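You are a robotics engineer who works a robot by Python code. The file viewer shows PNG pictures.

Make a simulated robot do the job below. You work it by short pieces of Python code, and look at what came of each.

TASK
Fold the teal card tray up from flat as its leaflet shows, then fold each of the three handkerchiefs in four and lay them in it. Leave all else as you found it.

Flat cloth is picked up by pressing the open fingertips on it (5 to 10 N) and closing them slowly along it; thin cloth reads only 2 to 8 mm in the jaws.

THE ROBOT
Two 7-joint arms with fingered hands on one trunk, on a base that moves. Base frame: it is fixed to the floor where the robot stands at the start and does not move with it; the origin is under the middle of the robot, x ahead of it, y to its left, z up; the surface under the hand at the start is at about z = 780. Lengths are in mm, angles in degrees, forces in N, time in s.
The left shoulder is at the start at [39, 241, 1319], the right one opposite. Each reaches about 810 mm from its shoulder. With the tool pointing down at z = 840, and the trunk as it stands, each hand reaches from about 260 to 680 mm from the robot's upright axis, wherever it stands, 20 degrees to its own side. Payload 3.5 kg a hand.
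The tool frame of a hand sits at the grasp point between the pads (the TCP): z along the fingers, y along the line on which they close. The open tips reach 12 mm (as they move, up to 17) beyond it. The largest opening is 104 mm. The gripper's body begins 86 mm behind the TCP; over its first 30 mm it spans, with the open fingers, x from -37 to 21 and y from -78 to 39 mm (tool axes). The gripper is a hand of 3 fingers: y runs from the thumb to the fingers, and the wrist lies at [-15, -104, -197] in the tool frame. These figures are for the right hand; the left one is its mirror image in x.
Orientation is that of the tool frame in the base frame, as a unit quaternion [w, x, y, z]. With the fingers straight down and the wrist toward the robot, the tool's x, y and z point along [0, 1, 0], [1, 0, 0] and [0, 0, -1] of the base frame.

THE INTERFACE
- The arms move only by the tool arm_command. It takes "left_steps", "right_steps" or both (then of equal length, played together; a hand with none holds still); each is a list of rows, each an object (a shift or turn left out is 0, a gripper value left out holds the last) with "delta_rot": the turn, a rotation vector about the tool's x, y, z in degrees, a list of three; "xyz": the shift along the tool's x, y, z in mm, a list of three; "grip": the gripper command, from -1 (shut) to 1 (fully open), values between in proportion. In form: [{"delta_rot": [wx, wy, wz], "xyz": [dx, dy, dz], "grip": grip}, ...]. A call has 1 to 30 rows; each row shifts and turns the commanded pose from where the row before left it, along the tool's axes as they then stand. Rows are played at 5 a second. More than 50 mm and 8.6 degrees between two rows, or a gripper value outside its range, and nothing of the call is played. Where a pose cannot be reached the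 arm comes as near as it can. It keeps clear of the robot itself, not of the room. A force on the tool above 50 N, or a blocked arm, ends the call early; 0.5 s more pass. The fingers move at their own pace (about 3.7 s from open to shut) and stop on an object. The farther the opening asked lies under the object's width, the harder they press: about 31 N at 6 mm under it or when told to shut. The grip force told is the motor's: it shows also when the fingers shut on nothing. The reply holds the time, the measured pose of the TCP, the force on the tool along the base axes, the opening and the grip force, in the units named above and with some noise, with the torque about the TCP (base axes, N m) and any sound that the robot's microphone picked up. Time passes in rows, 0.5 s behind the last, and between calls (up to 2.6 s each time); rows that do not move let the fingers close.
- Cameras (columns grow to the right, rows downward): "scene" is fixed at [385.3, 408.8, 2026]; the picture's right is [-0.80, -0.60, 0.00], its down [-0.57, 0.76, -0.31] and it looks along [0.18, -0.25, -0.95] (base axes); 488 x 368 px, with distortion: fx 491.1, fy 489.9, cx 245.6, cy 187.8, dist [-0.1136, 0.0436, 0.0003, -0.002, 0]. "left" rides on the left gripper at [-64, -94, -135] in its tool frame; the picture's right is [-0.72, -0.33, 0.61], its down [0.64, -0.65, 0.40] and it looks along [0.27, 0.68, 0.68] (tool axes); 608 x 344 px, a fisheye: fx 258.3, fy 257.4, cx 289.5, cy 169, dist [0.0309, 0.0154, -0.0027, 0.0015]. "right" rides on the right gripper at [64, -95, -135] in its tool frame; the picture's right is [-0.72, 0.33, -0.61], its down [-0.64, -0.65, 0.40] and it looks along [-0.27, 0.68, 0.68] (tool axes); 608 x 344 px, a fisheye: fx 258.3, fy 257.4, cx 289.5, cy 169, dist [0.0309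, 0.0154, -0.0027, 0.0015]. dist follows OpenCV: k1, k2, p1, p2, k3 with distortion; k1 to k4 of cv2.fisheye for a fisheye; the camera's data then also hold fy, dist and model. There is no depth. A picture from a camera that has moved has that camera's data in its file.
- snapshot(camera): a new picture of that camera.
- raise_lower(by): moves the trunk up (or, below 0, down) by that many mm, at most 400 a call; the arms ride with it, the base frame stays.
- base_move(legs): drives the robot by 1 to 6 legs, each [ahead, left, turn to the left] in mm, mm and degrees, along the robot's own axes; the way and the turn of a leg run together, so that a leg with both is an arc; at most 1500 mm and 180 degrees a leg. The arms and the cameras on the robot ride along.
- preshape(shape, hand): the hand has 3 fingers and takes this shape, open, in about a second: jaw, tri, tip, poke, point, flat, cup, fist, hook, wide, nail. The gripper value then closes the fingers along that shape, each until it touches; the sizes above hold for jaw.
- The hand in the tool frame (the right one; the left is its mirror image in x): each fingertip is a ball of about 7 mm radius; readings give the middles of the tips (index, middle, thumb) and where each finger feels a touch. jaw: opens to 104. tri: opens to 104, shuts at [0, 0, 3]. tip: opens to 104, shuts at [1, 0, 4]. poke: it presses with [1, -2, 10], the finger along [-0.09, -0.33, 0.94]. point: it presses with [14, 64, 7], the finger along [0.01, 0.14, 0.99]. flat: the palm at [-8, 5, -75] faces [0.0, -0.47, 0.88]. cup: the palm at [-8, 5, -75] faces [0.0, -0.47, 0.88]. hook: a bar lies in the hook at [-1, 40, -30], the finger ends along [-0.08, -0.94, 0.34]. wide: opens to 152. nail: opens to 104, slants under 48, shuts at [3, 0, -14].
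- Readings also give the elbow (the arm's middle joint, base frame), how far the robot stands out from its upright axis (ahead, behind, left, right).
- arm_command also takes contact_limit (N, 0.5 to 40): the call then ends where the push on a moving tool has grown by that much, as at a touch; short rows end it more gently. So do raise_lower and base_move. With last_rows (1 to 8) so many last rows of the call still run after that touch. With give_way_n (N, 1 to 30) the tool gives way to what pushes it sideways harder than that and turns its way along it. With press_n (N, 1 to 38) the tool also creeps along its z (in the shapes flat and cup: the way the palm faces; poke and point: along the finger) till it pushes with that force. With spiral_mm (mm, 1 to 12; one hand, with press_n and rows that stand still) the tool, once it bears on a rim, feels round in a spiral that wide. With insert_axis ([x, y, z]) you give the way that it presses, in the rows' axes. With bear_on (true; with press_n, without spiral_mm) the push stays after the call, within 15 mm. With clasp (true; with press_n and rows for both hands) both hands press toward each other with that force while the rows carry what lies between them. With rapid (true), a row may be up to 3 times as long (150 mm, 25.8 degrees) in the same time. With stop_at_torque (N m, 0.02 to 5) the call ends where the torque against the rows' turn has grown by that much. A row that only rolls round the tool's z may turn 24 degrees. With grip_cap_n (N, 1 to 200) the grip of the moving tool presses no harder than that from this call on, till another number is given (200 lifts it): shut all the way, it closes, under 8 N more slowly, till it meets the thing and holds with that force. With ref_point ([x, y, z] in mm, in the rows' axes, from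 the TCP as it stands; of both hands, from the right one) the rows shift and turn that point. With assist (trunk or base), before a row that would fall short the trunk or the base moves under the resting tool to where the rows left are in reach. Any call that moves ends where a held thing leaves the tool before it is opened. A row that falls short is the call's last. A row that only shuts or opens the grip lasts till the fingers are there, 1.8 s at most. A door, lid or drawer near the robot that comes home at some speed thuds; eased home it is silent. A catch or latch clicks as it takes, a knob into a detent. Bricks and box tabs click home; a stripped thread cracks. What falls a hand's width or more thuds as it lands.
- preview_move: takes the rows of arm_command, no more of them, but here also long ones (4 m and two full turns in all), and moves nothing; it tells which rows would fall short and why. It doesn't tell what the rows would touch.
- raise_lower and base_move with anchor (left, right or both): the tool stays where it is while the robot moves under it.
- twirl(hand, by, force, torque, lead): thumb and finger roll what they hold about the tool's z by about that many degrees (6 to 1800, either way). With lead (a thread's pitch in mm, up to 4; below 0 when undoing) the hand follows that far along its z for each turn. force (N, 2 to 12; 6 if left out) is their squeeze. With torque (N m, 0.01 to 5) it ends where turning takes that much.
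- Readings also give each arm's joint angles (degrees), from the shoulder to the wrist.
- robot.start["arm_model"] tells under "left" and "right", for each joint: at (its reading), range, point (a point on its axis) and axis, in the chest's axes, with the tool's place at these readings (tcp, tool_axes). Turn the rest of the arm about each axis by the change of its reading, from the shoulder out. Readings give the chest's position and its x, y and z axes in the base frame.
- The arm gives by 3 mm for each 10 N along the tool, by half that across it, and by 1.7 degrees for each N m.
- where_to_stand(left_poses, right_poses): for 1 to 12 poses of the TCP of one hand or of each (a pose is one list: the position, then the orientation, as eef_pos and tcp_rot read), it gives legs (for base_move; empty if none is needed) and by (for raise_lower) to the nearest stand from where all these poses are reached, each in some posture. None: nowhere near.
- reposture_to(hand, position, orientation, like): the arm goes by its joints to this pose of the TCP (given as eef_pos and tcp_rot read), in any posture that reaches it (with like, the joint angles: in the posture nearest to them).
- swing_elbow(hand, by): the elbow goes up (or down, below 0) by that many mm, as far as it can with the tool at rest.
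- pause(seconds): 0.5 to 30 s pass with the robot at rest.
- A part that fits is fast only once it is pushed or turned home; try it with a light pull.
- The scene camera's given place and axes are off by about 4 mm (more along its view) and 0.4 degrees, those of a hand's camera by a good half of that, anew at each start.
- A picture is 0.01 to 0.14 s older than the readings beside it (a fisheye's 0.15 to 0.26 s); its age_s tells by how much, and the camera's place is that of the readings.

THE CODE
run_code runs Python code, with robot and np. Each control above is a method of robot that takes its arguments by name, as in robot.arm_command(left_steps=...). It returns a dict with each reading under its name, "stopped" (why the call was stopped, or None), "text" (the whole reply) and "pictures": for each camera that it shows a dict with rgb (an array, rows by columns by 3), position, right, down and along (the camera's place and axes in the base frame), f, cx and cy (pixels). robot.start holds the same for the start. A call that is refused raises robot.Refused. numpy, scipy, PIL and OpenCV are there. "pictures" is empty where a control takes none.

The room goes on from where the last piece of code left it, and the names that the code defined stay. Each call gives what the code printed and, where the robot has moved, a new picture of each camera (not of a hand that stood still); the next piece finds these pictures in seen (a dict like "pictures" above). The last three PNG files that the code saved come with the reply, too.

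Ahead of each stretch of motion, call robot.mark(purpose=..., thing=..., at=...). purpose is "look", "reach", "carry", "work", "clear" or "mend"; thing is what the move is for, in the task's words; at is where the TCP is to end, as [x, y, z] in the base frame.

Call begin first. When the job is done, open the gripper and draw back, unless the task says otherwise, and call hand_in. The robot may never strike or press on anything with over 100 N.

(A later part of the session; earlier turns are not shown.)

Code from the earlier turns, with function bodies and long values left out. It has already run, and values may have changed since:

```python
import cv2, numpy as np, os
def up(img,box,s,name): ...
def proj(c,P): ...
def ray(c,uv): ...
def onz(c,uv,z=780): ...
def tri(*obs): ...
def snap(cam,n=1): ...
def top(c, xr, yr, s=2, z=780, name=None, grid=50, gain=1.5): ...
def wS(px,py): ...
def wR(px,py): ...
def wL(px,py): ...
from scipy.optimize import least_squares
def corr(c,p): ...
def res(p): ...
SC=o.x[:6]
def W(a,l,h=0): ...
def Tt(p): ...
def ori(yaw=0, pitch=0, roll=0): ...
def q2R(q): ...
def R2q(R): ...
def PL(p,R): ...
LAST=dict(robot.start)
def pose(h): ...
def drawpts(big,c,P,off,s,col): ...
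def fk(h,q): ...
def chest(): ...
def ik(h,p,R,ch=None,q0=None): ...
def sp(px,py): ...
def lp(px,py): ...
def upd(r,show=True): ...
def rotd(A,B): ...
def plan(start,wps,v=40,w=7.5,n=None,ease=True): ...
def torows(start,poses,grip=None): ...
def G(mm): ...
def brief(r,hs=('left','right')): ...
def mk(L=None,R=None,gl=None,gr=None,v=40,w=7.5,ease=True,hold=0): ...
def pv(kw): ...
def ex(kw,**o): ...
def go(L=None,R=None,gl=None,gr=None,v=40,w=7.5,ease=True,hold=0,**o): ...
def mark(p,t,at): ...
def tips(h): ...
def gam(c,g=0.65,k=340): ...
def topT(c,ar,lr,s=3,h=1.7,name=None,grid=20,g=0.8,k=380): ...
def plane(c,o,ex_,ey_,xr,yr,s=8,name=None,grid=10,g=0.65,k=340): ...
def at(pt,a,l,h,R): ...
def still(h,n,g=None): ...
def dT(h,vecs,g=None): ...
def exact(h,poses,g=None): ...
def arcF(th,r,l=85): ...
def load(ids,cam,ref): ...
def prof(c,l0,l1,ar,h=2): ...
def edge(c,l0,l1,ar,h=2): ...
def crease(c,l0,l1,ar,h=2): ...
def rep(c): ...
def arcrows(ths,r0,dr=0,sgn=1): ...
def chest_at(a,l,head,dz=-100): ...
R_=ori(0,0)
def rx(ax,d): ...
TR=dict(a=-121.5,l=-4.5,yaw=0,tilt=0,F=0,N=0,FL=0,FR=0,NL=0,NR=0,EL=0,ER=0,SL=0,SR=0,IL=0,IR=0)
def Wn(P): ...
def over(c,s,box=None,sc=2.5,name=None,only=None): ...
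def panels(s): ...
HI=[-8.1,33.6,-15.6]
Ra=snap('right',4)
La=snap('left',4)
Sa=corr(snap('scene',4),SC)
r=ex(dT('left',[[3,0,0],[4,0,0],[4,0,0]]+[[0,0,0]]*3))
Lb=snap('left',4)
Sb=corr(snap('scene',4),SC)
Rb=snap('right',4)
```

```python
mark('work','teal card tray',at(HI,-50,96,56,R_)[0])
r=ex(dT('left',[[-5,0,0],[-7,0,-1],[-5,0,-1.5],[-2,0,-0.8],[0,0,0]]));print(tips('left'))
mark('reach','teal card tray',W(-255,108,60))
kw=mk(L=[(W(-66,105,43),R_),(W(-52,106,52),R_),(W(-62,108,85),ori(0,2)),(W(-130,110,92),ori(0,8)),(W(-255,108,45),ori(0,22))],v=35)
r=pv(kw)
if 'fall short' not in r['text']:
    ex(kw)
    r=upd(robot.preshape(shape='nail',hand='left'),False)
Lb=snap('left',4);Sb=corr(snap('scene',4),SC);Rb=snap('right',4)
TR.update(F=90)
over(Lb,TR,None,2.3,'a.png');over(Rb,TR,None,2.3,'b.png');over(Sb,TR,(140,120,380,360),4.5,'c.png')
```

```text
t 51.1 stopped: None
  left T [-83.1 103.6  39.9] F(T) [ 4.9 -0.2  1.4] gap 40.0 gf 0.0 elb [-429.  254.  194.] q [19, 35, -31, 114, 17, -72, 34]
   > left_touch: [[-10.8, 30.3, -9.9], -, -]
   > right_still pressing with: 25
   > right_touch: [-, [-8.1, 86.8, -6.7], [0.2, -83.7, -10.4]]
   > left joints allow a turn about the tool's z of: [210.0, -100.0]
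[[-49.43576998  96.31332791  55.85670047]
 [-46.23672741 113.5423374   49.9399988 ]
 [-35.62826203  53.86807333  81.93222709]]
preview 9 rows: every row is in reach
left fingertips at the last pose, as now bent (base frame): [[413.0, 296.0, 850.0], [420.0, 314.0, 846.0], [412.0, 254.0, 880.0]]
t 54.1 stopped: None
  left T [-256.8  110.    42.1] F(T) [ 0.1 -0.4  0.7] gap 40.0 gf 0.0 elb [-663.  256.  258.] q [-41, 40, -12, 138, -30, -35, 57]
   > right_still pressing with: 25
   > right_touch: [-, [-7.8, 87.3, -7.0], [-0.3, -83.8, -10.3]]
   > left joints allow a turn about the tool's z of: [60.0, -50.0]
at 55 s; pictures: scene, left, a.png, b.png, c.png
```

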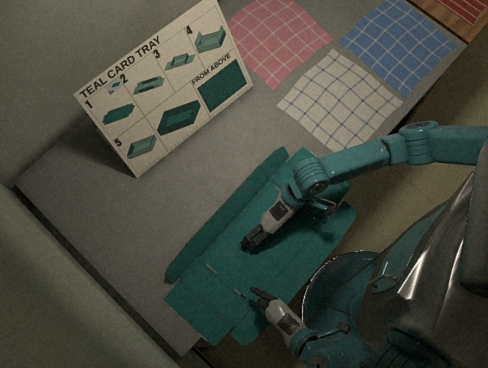

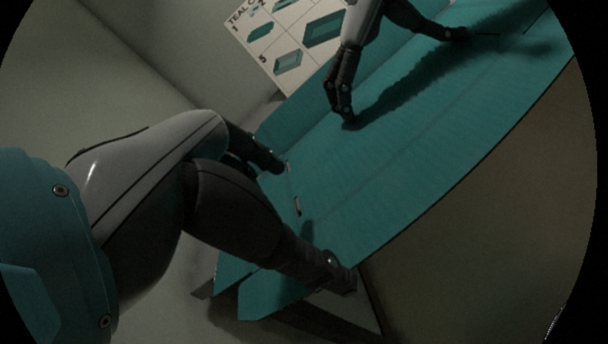

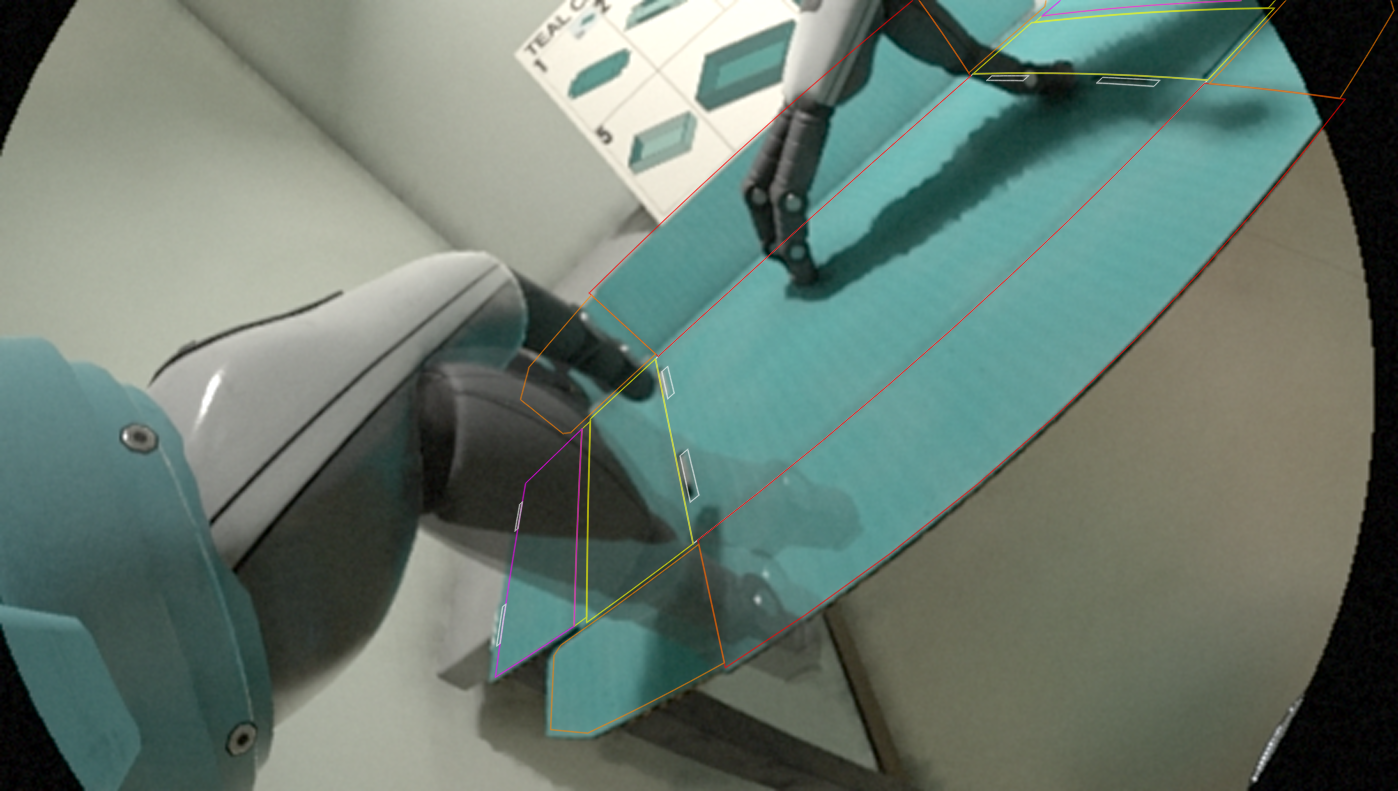

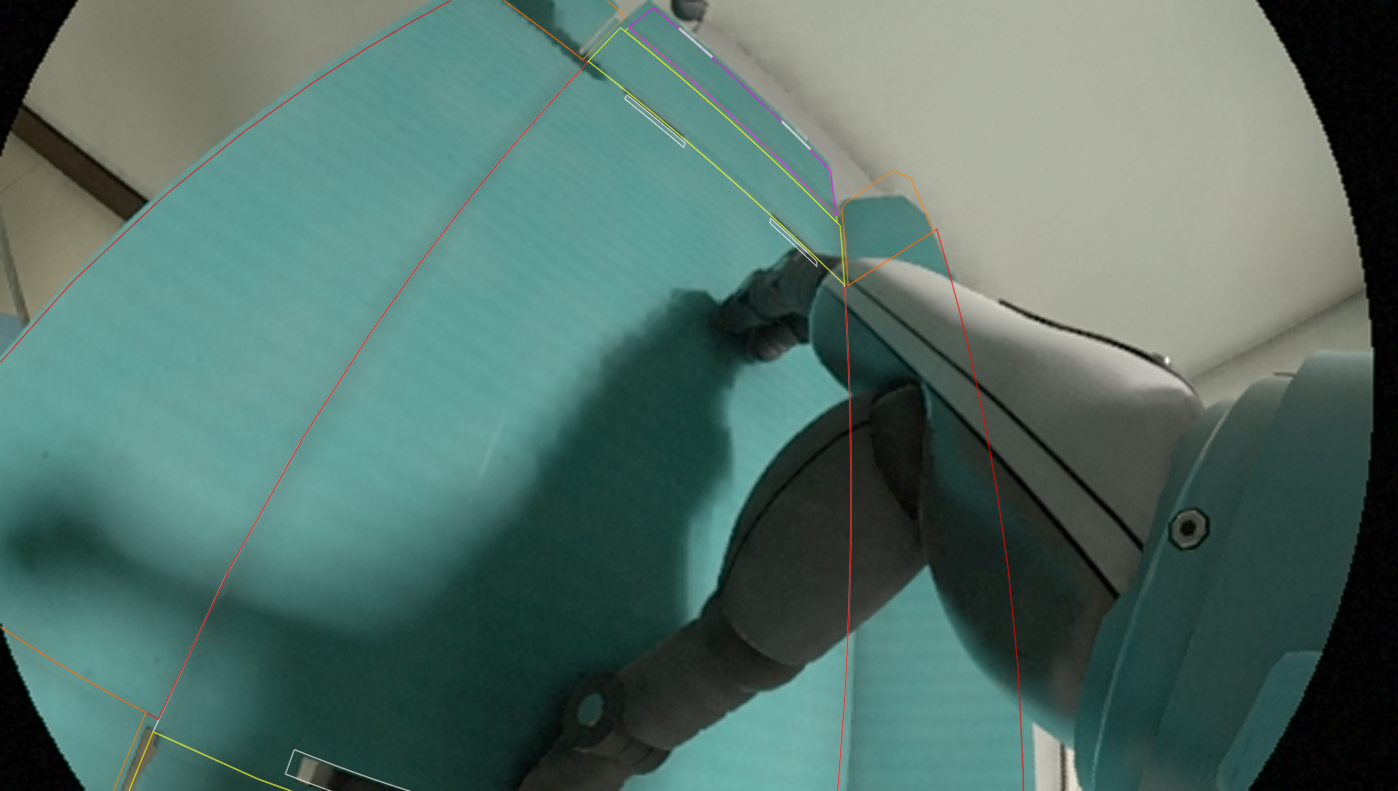

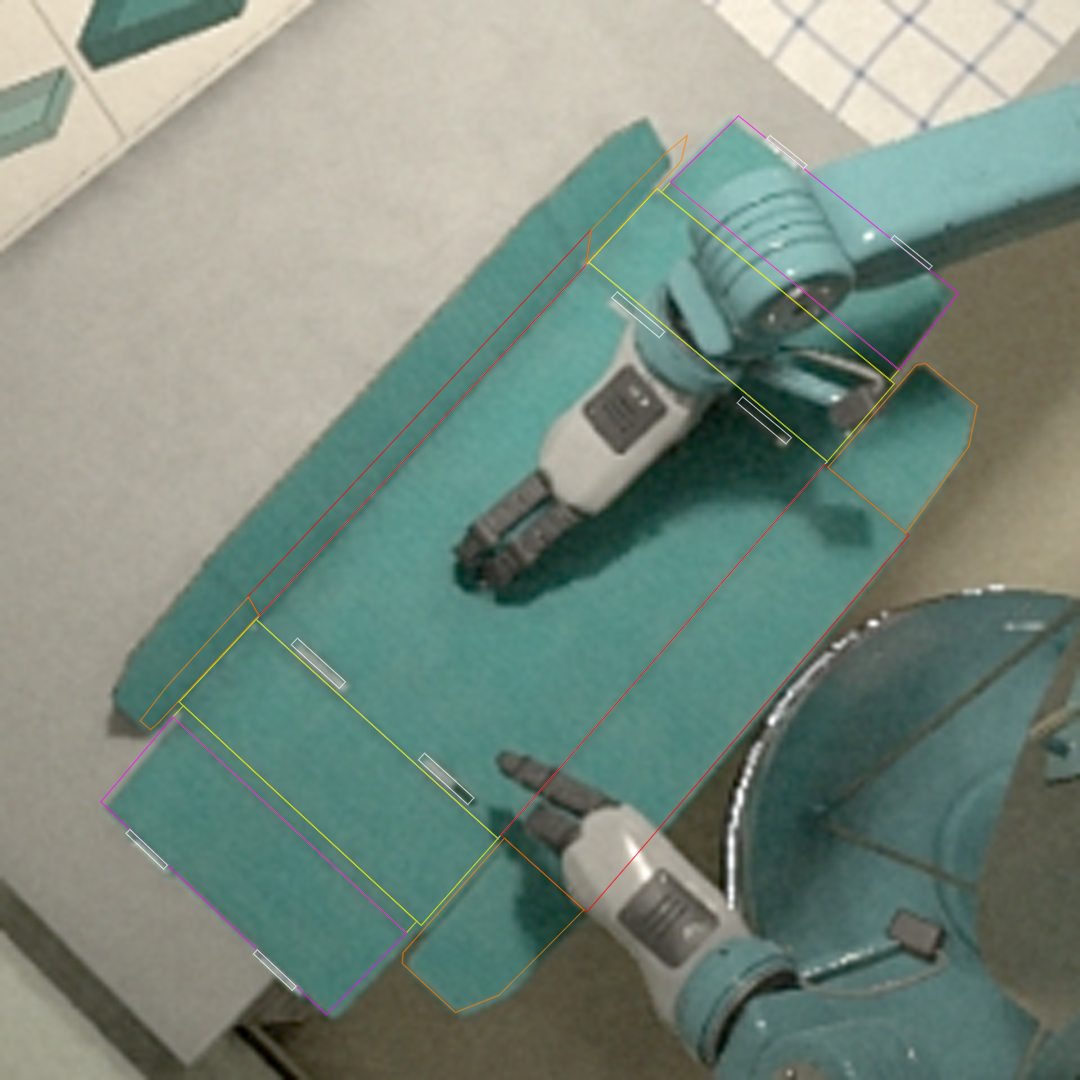

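```python
def fit(obs,free,s0=None,prior=None):
    # obs: (cam,(u,v),panel,i) vertex i  or (cam,(u,v),panel,i,j) a point on edge i-j
    s0=dict(s0 or TR)
    def f(x):
        s=dict(s0,**dict(zip(free,x)));P=panels(s);r=[]
        for o in obs:
            c,uv,k=o[:3];d=ray(c,uv)
            if len(o)==4:
                e=Wn(P[k][o[3]])[0]-c['position'];r+=list(np.cross(e,d))
            else:
                p,q=Wn(P[k][[o[3],o[4]]]);n=np.cross(q-p,d);r.append((p-c['position'])@n/np.linalg.norm(n))
        return np.r_[r,(x-x0)*0.01]
    x0=np.array([s0[k] for k in free],float);o=least_squares(f,x0)
    print({k:round(v,1) for k,v in zip(free,o.x)},'rms',np.sqrt(np.mean(o.fun**2)).round(2))
    return dict(s0,**dict(zip(free,o.x)))
def px(x,y,sc,x0=0,y0=0): return ((x+.5)/sc-.5+x0,(y+.5)/sc-.5+y0)
s=fit([(Sb,px(350,388,4.5,140,120),'F',1,2),(Sb,px(522,215,4.5,140,120),'F',2),(Sb,px(648,118,4.5,140,120),'FR',3)],['F'])
TR.update(F=s['F'])
r=upd(robot.pause(seconds=0.5),False) if False else None
over(Sb,TR,(140,120,380,360),4.5,'c.png')
```

```text
{'F': np.float64(48.3)} rms 5.41
at 55 s; pictures: c.png
```

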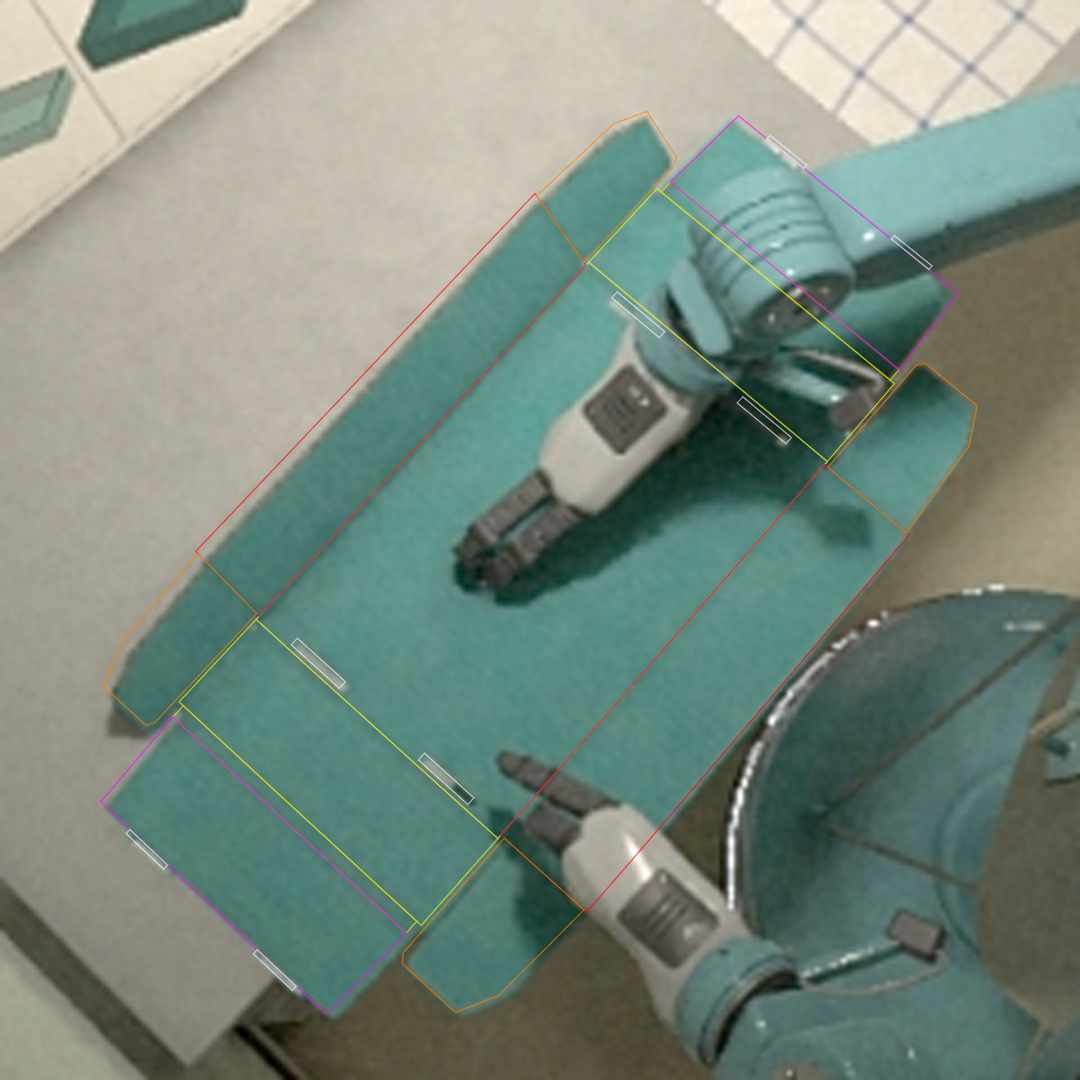

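```python
TR.update(F=54)
NT=[-1.5,-29.4,-15.]
Rn=ori(0,22)
mark('reach','teal card tray',at(NT,-273,100,-8,Rn)[0])
kw=mk(L=[at(NT,-297,102,18,Rn),at(NT,-297,100,-9,Rn)],gl=G(44),v=6)
r=pv(kw)
if 'fall short' not in r['text']:
    ex(kw);print(LAST['left_fingertips'],tips('left'))
    Lb=snap('left',4);over(Lb,TR,None,2.3,'a.png')
```

```text
preview 11 rows: every row is in reach
left fingertips at the last pose, as now bent (base frame): [[435.0, 294.0, 789.0], [361.0, 311.0, 810.0], [327.0, 304.0, 744.0]]
t 57.8 stopped: None
  left T [-263.9  101.5  -12.1] F(T) [ 0.1 -0.7  0.6] gap 44.1 gf 0.1 elb [-676.  210.  235.] q [-40, 30, -14, 126, -40, -26, 59]
   > right_still pressing with: 25
   > right_touch: [-, [-7.5, 86.8, -5.7], [-0.5, -84.1, -11.4]]
   > left joints allow a turn about the tool's z of: [60.0, -40.0]
[[-1.3, 29.7, -14.1], [9.4, -3.9, -46.8], [-0.7, -29.2, -14.4]] [[-241.7944311   100.13908073   12.22941813]
 [-285.34605595  110.56480225   29.75940113]
 [-296.38210519  100.69053559   -9.89617194]]
at 58 s; pictures: scene, left, a.png
```

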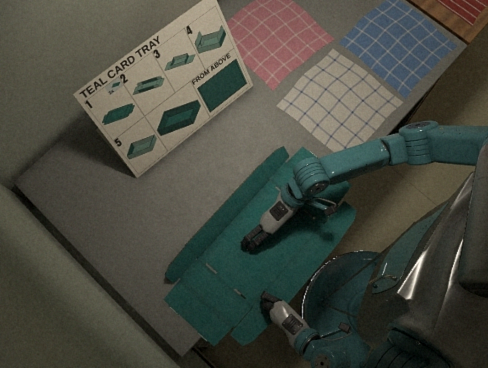

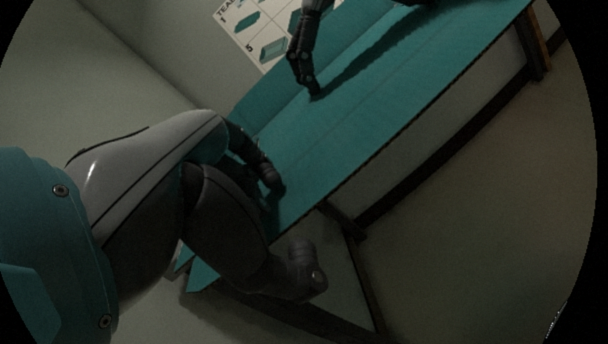

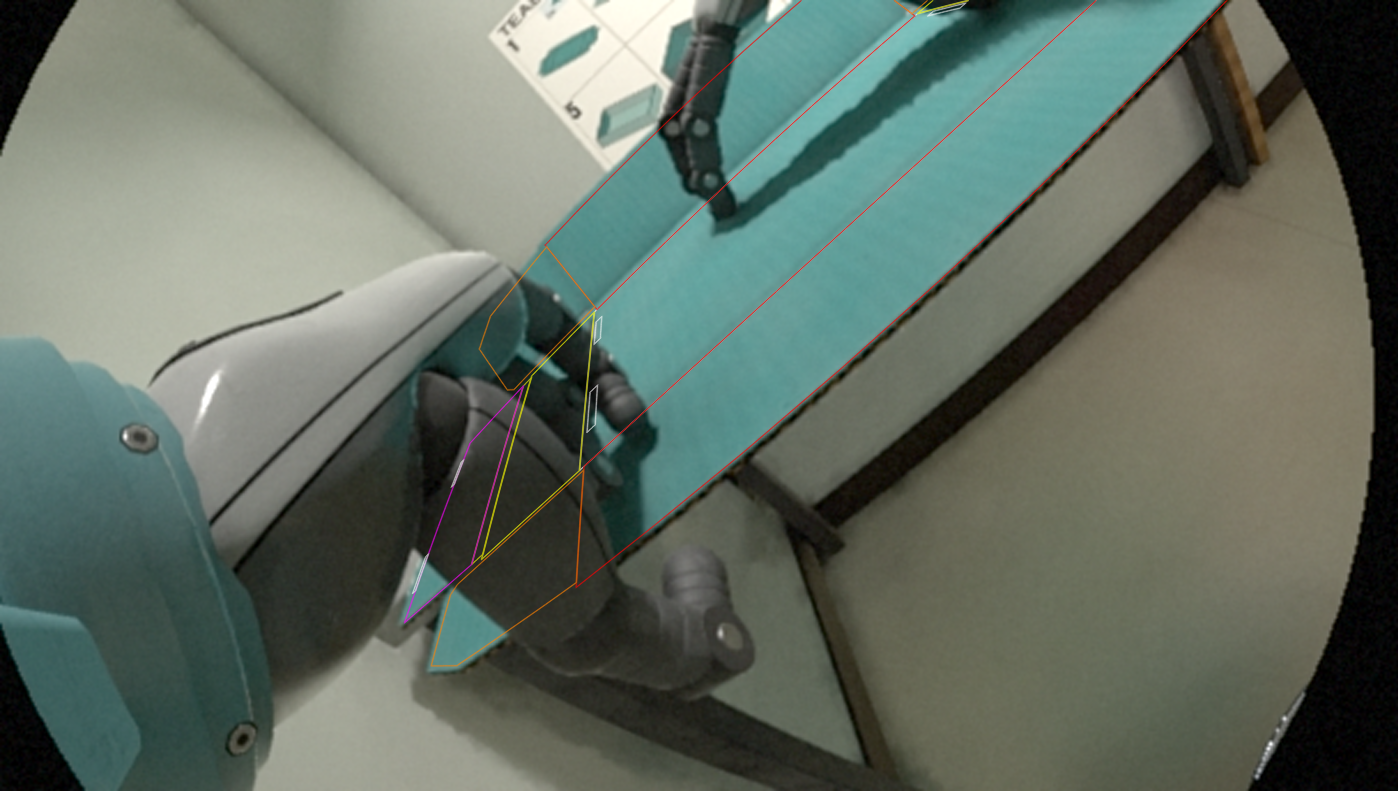

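```python
NT=[-0.7,-29.2,-14.4]
def arcN(ph,r,l=100,ah=-220.3): 
    pit=np.interp(ph,[45,150],[22,0]);return at(NT,ah-r*np.cos(np.radians(ph)),l,1.5+r*np.sin(np.radians(ph)),ori(0,pit))
ps=[at(NT,-286,100.5,-9.5,Rn),at(NT,-275,100,-9,Rn),at(NT,-271.5,100,-6,Rn)]+[arcN(p,r) for p,r in zip([3,12,22,33,45,57,69,81,93,105,116,126,132,132,132],[51.5,51.5,51.5,51,51,50.5,50,50,50,50,50,50,50,50,50])]
kw=exact('left',ps);r=pv(kw)
if 'fall short' not in r['text']:
    mark('work','teal card tray',ps[-1][0])
    r=ex(kw);brief(r,['right']);print(tips('left'))
    Lb=snap('left',2);Sb=corr(snap('scene',4),SC);Rb=snap('right',2)
    TR.update(N=140)
    over(Lb,TR,None,2.3,'a.png');over(Rb,TR,None,2.3,'b.png');over(Sb,TR,(140,120,380,360),4.5,'c.png')
```

```text
preview 18 rows: every row is in reach
left fingertips at the last pose, as now bent (base frame): [[515.0, 283.0, 822.0], [481.0, 297.0, 853.0], [456.0, 289.0, 819.0]]
t 61.9 stopped: None
  left T [-158.   100.1   28.1] F(T) [-6.8  2.1  3.1] gap 44.5 gf 0.1 elb [-506.  272.  201.] q [2, 41, -28, 127, 8, -66, 40]
   > left_mean force: [-6.49, 2.68, 3.05]
   > left_touch: [-, -, [2.0, -25.0, -7.4]]
   > right_mean force: [2.95, 0.04, 23.93]
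   > right_still pressing with: 25
   > right_touch: [-, [-8.0, 87.9, -6.6], [0.7, -84.2, -10.6]]
   > left joints allow a turn about the tool's z of: [260.0, -90.0]
t 61.9 stopped: None
  right T [-123.3  -45.7   -6.3] F(T) [ 3.1  0.  24.3] gap 151.9 gf 0.0 elb [-267. -399.  188.] q [38, 9, -59, 86, 42, -58, -19]
   > left_mean force: [-6.49, 2.68, 3.05]
   > left_touch: [-, -, [2.0, -25.0, -7.4]]
   > right_mean force: [2.95, 0.04, 23.93]
   > right_still pressing with: 25
   > right_touch: [-, [-8.0, 87.9, -6.6], [0.7, -84.2, -10.6]]
   > left joints allow a turn about the tool's z of: [260.0, -90.0]
[[-129.29403452   98.65829014   44.11823445]
 [-164.88205354  109.75559216   74.50051201]
 [-188.08182669   99.66415044   40.56243119]]
at 62 s; pictures: scene, right, left, a.png, b.png, c.png
```

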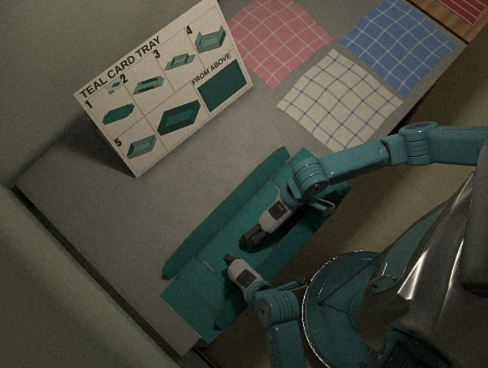

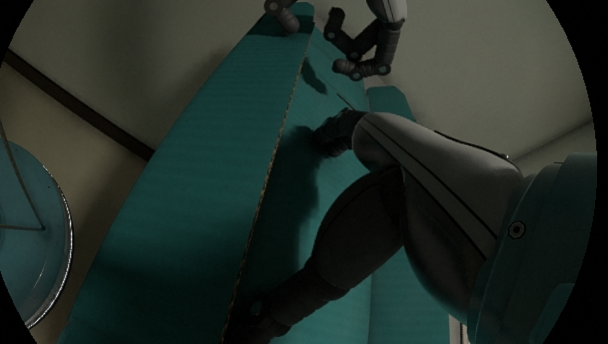

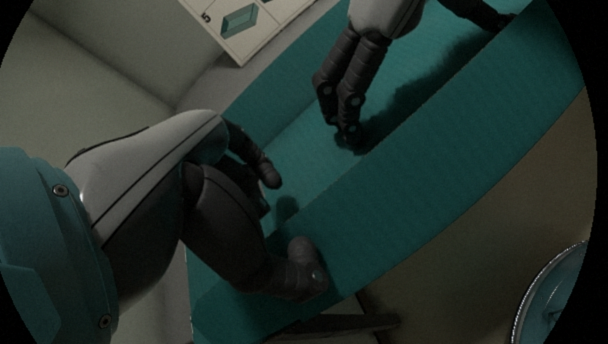

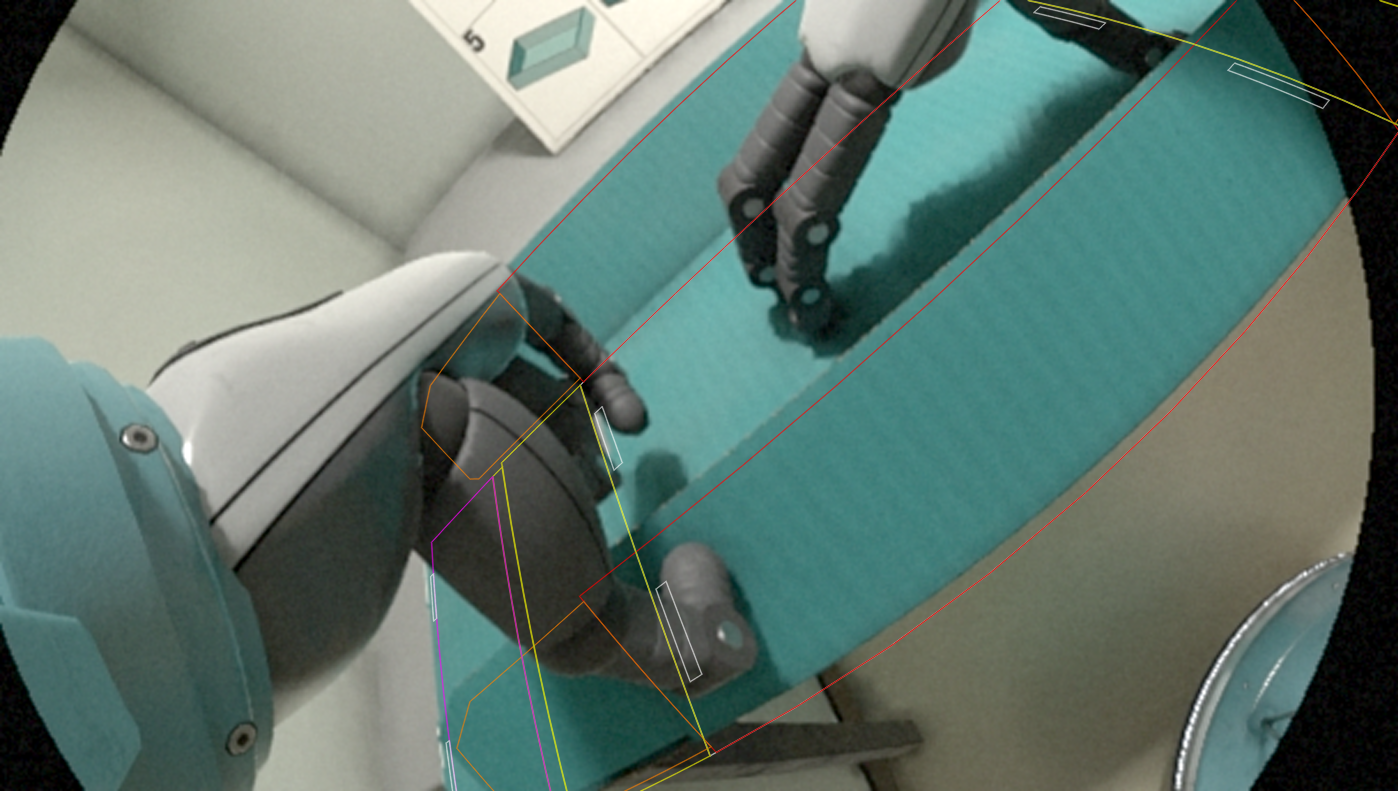

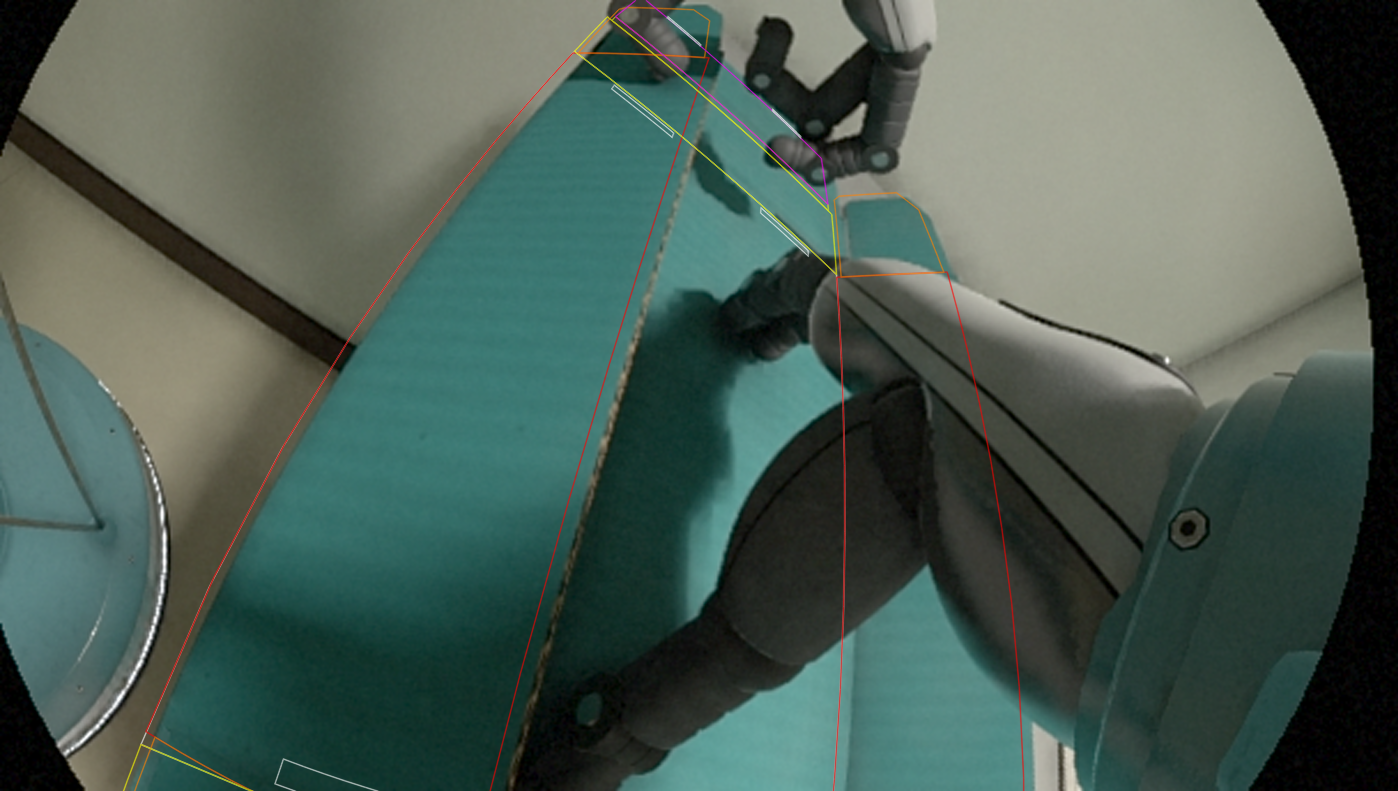

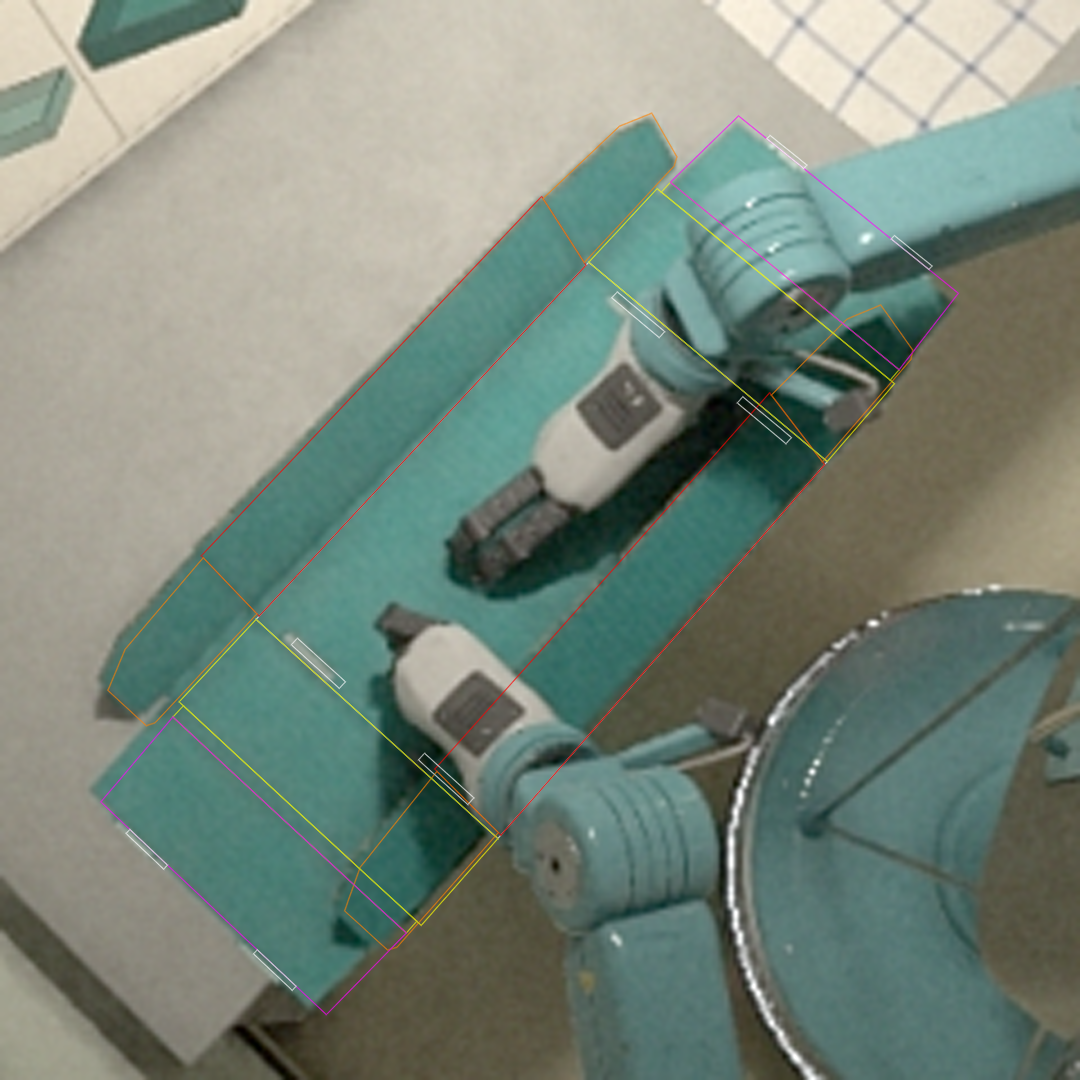

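```python
TR.update(a=-122,yaw=-0.2,l=-1.5)
ps=[arcN(p,r,ah=-213.3) for p,r in zip([133,143,152,158,160,160,160,160],[48,49,50,50.5,50.5,50.5,50.5,50.5])]
mark('work','teal card tray',ps[-1][0])
r=ex(exact('left',ps));print(tips('left'))
Lb=snap('left',2);Rb=snap('right',2)
TR.update(N=168);over(Rb,TR,None,2.3,'b.png')
```

```text
t 64.0 stopped: None
  left T [-138.7   99.5   19.8] F(T) [-21.6   2.1  39.1] gap 44.5 gf 0.1 elb [-474.  262.  193.] q [9, 38, -30, 120, 13, -70, 37]
   > left_mean force: [-22.86, 4.55, 40.69]
   > left_touch: [-, -, [2.3, -24.3, -6.9]]
   > right_mean force: [4.16, -0.51, 25.17]
   > right_still pressing with: 25
   > right_touch: [-, [-5.2, 86.1, -6.5], [-1.0, -84.5, -11.8]]
   > left joints allow a turn about the tool's z of: [220.0, -100.0]
[[-108.81691914   98.14814344   33.46339338]
 [-141.94226248  108.68400677   66.69661791]
 [-169.10788616   99.93840229   34.54240679]]
at 64 s; pictures: scene, left, b.png
```

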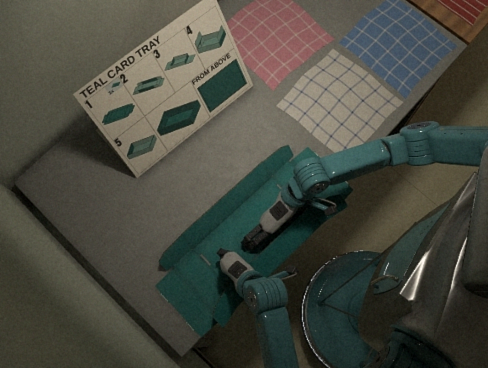

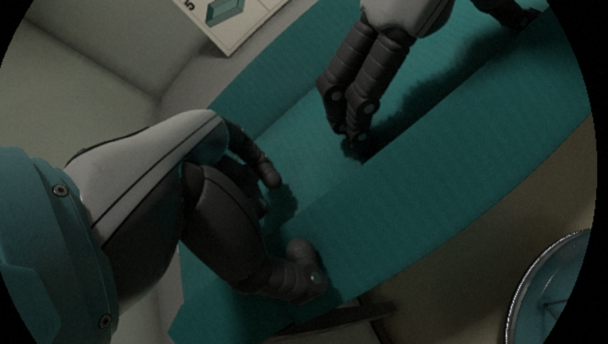

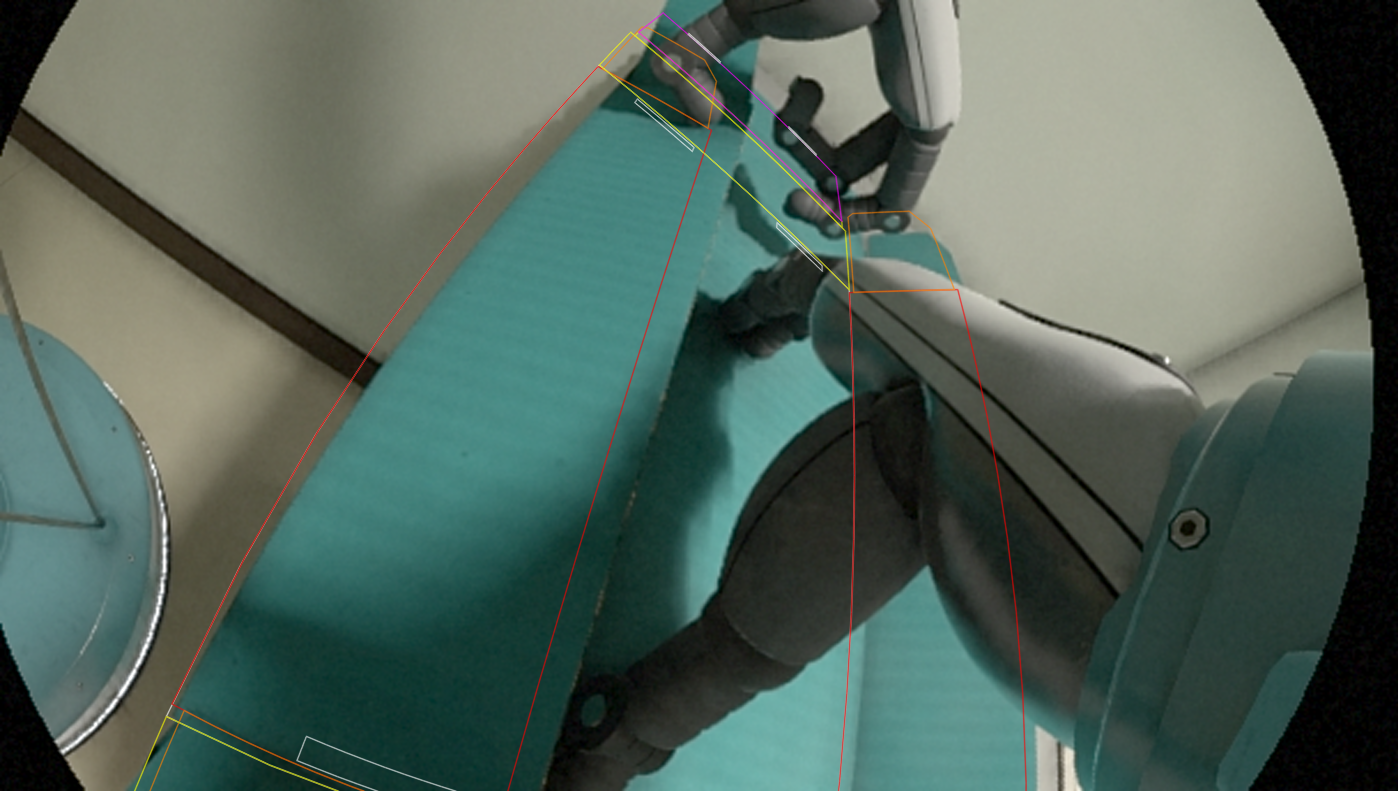

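```python
cmd=ps[-1]
ps=[arcN(p,r,ah=-209) for p,r in zip([150,138,124,110,96,82,68,56,48,48],[50,50,50,50,50,50,51,52,53,53])]
mark('clear','teal card tray',ps[-1][0])
r=ex({'left_steps':torows(cmd,ps)});brief(r,['right']);print(tips('left'),Tt(ps[-1][0]))
Lb=snap('left',2);Sb=corr(snap('scene',4),SC);Rb=snap('right',2)
TR.update(N=75,a=-119,yaw=-1.2)
over(Lb,TR,None,2.3,'a.png');over(Rb,TR,None,2.3,'b.png');over(Sb,TR,(140,120,380,360),4.5,'c.png')
```

```text
t 66.5 stopped: None
  left T [-210.4  101.    36.9] F(T) [-0.2 -0.3  2.3] gap 44.5 gf 0.0 elb [-616.  257.  224.] q [-26, 40, -20, 134, -25, -43, 54]
   > left_touch: [-, [9.8, -1.1, -25.6], -]
   > right_still pressing with: 25
   > right_touch: [[5.9, 82.0, -7.5], [-8.7, 90.4, -8.2], [1.0, -84.1, -11.4]]
   > left joints allow a turn about the tool's z of: [60.0, -50.0]
t 66.5 stopped: None
  right T [-124.6  -46.4   -7.1] F(T) [ 1.8 -1.7 23.7] gap 152.0 gf 0.0 elb [-266. -399.  188.] q [38, 9, -60, 86, 43, -59, -20]
   > left_touch: [-, [9.8, -1.1, -25.6], -]
   > right_still pressing with: 25
   > right_touch: [[5.9, 82.0, -7.5], [-8.7, 90.4, -8.2], [1.0, -84.1, -11.4]]
   > left joints allow a turn about the tool's z of: [60.0, -50.0]
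[[-187.85465387   99.67098104   60.80753436]
 [-231.08570188  110.01995734   79.15733484]
 [-243.16450739   99.62552632   39.69763056]] [-212.02424338  100.7          38.11769721]
at 66 s; pictures: scene, left, a.png, b.png, c.png
```

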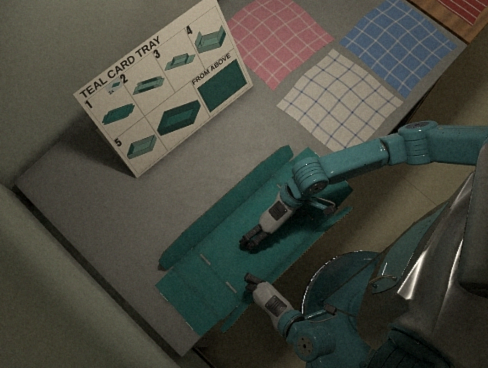

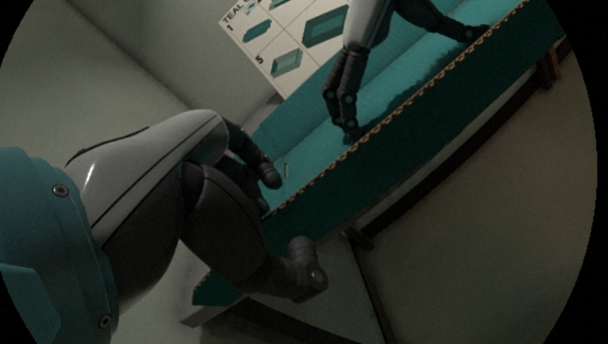

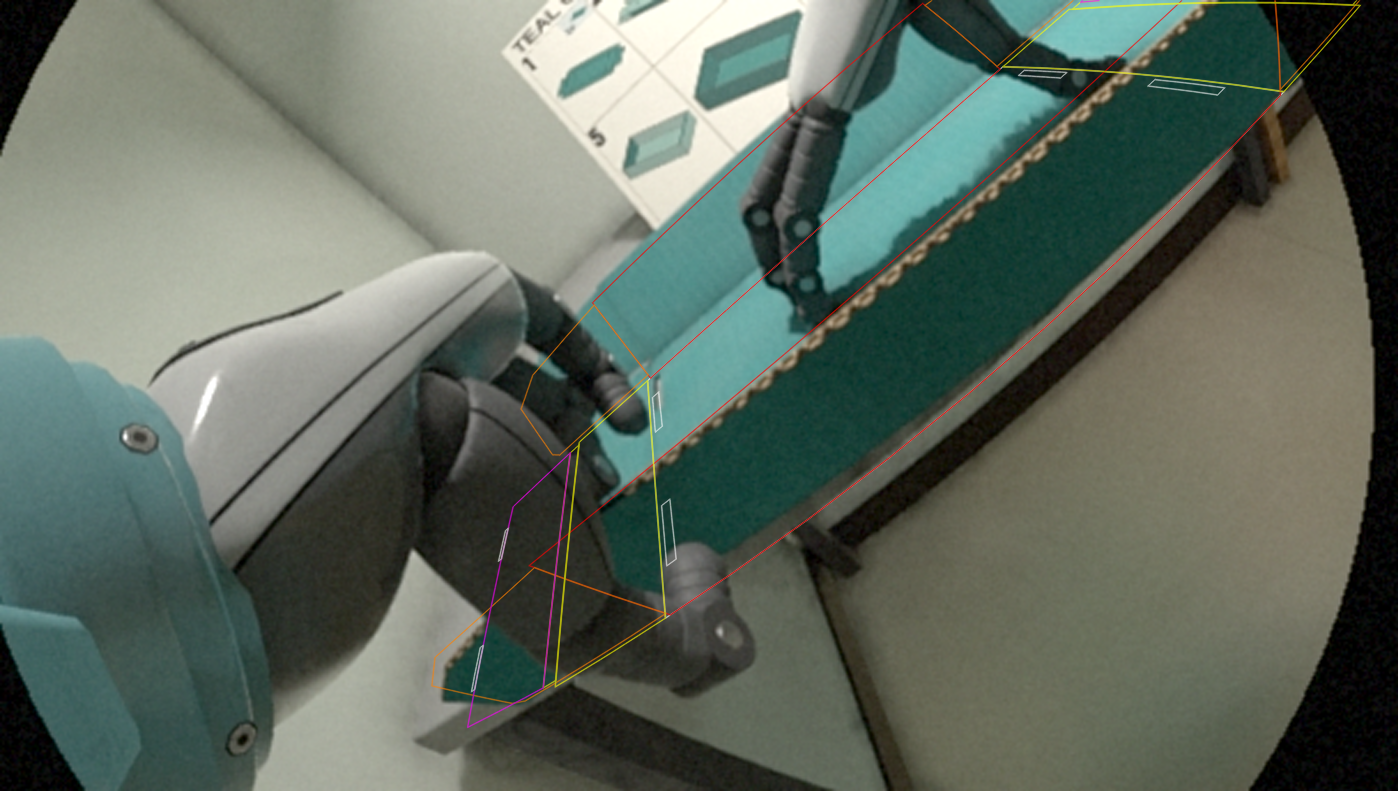

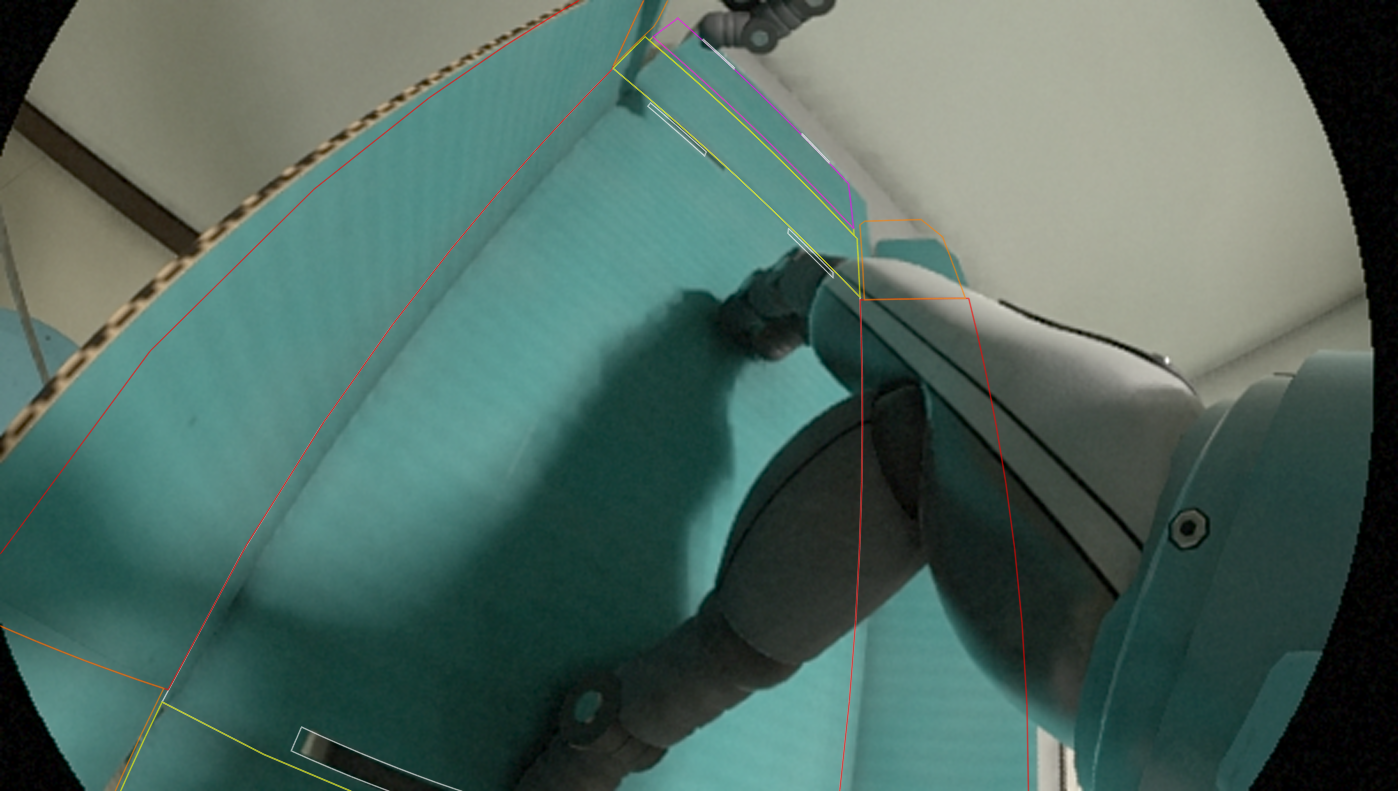

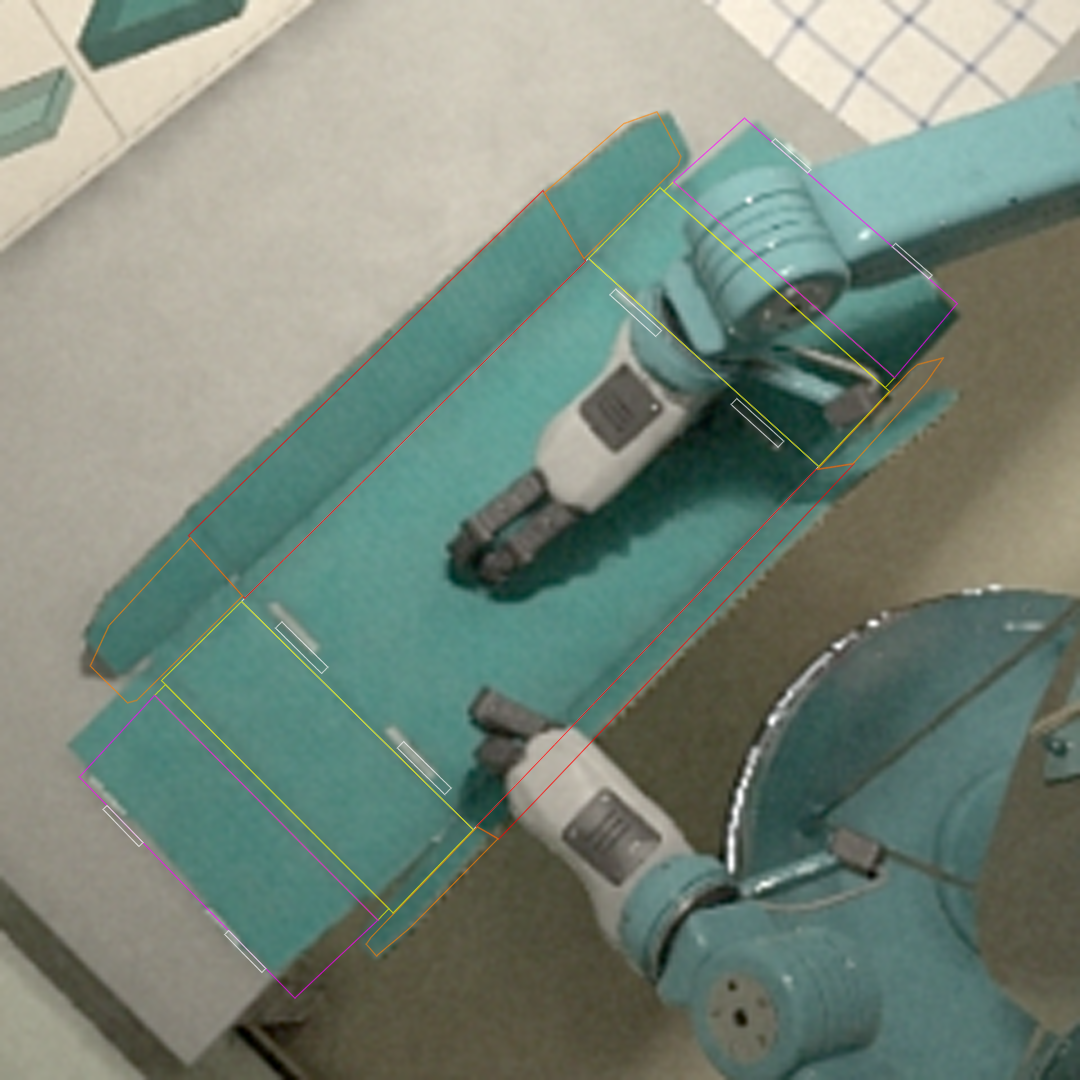

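```python
def sp_(x,y): return px(x,y,4.5,140,120)
ob=[(Sb,sp_(67,745),'IL',1),(Sb,sp_(283,975),'IL',2),(Sb,sp_(958,314),'IR',2),(Sb,sp_(755,122),'IR',1),
(Sb,sp_(700,640),'N',1,2),(Sb,sp_(800,540),'N',1,2),(Sb,sp_(350,368),'F',1,2),(Sb,sp_(480,243),'F',1,2),
(Rb,px(420,92,2.3),'N',1,2),(Rb,px(150,295,2.3),'N',1,2),(Lb,px(900,270,2.3),'N',1,2),(Lb,px(700,432,2.3),'N',1,2),(Rb,px(420,350,2.3),'floor',2,3),(Rb,px(620,105,2.3),'floor',2,3)]
TR=fit(ob,['a','l','yaw','F','N'])
over(Lb,TR,None,2.3,'a.png');over(Rb,TR,None,2.3,'b.png');over(Sb,TR,(140,120,380,360),4.5,'c.png')
```

```text
{'a': np.float64(-112.5), 'l': np.float64(-4.3), 'yaw': np.float64(-3.4), 'F': np.float64(56.2), 'N': np.float64(66.1)} rms 2.07
at 66 s; pictures: a.png, b.png, c.png
```

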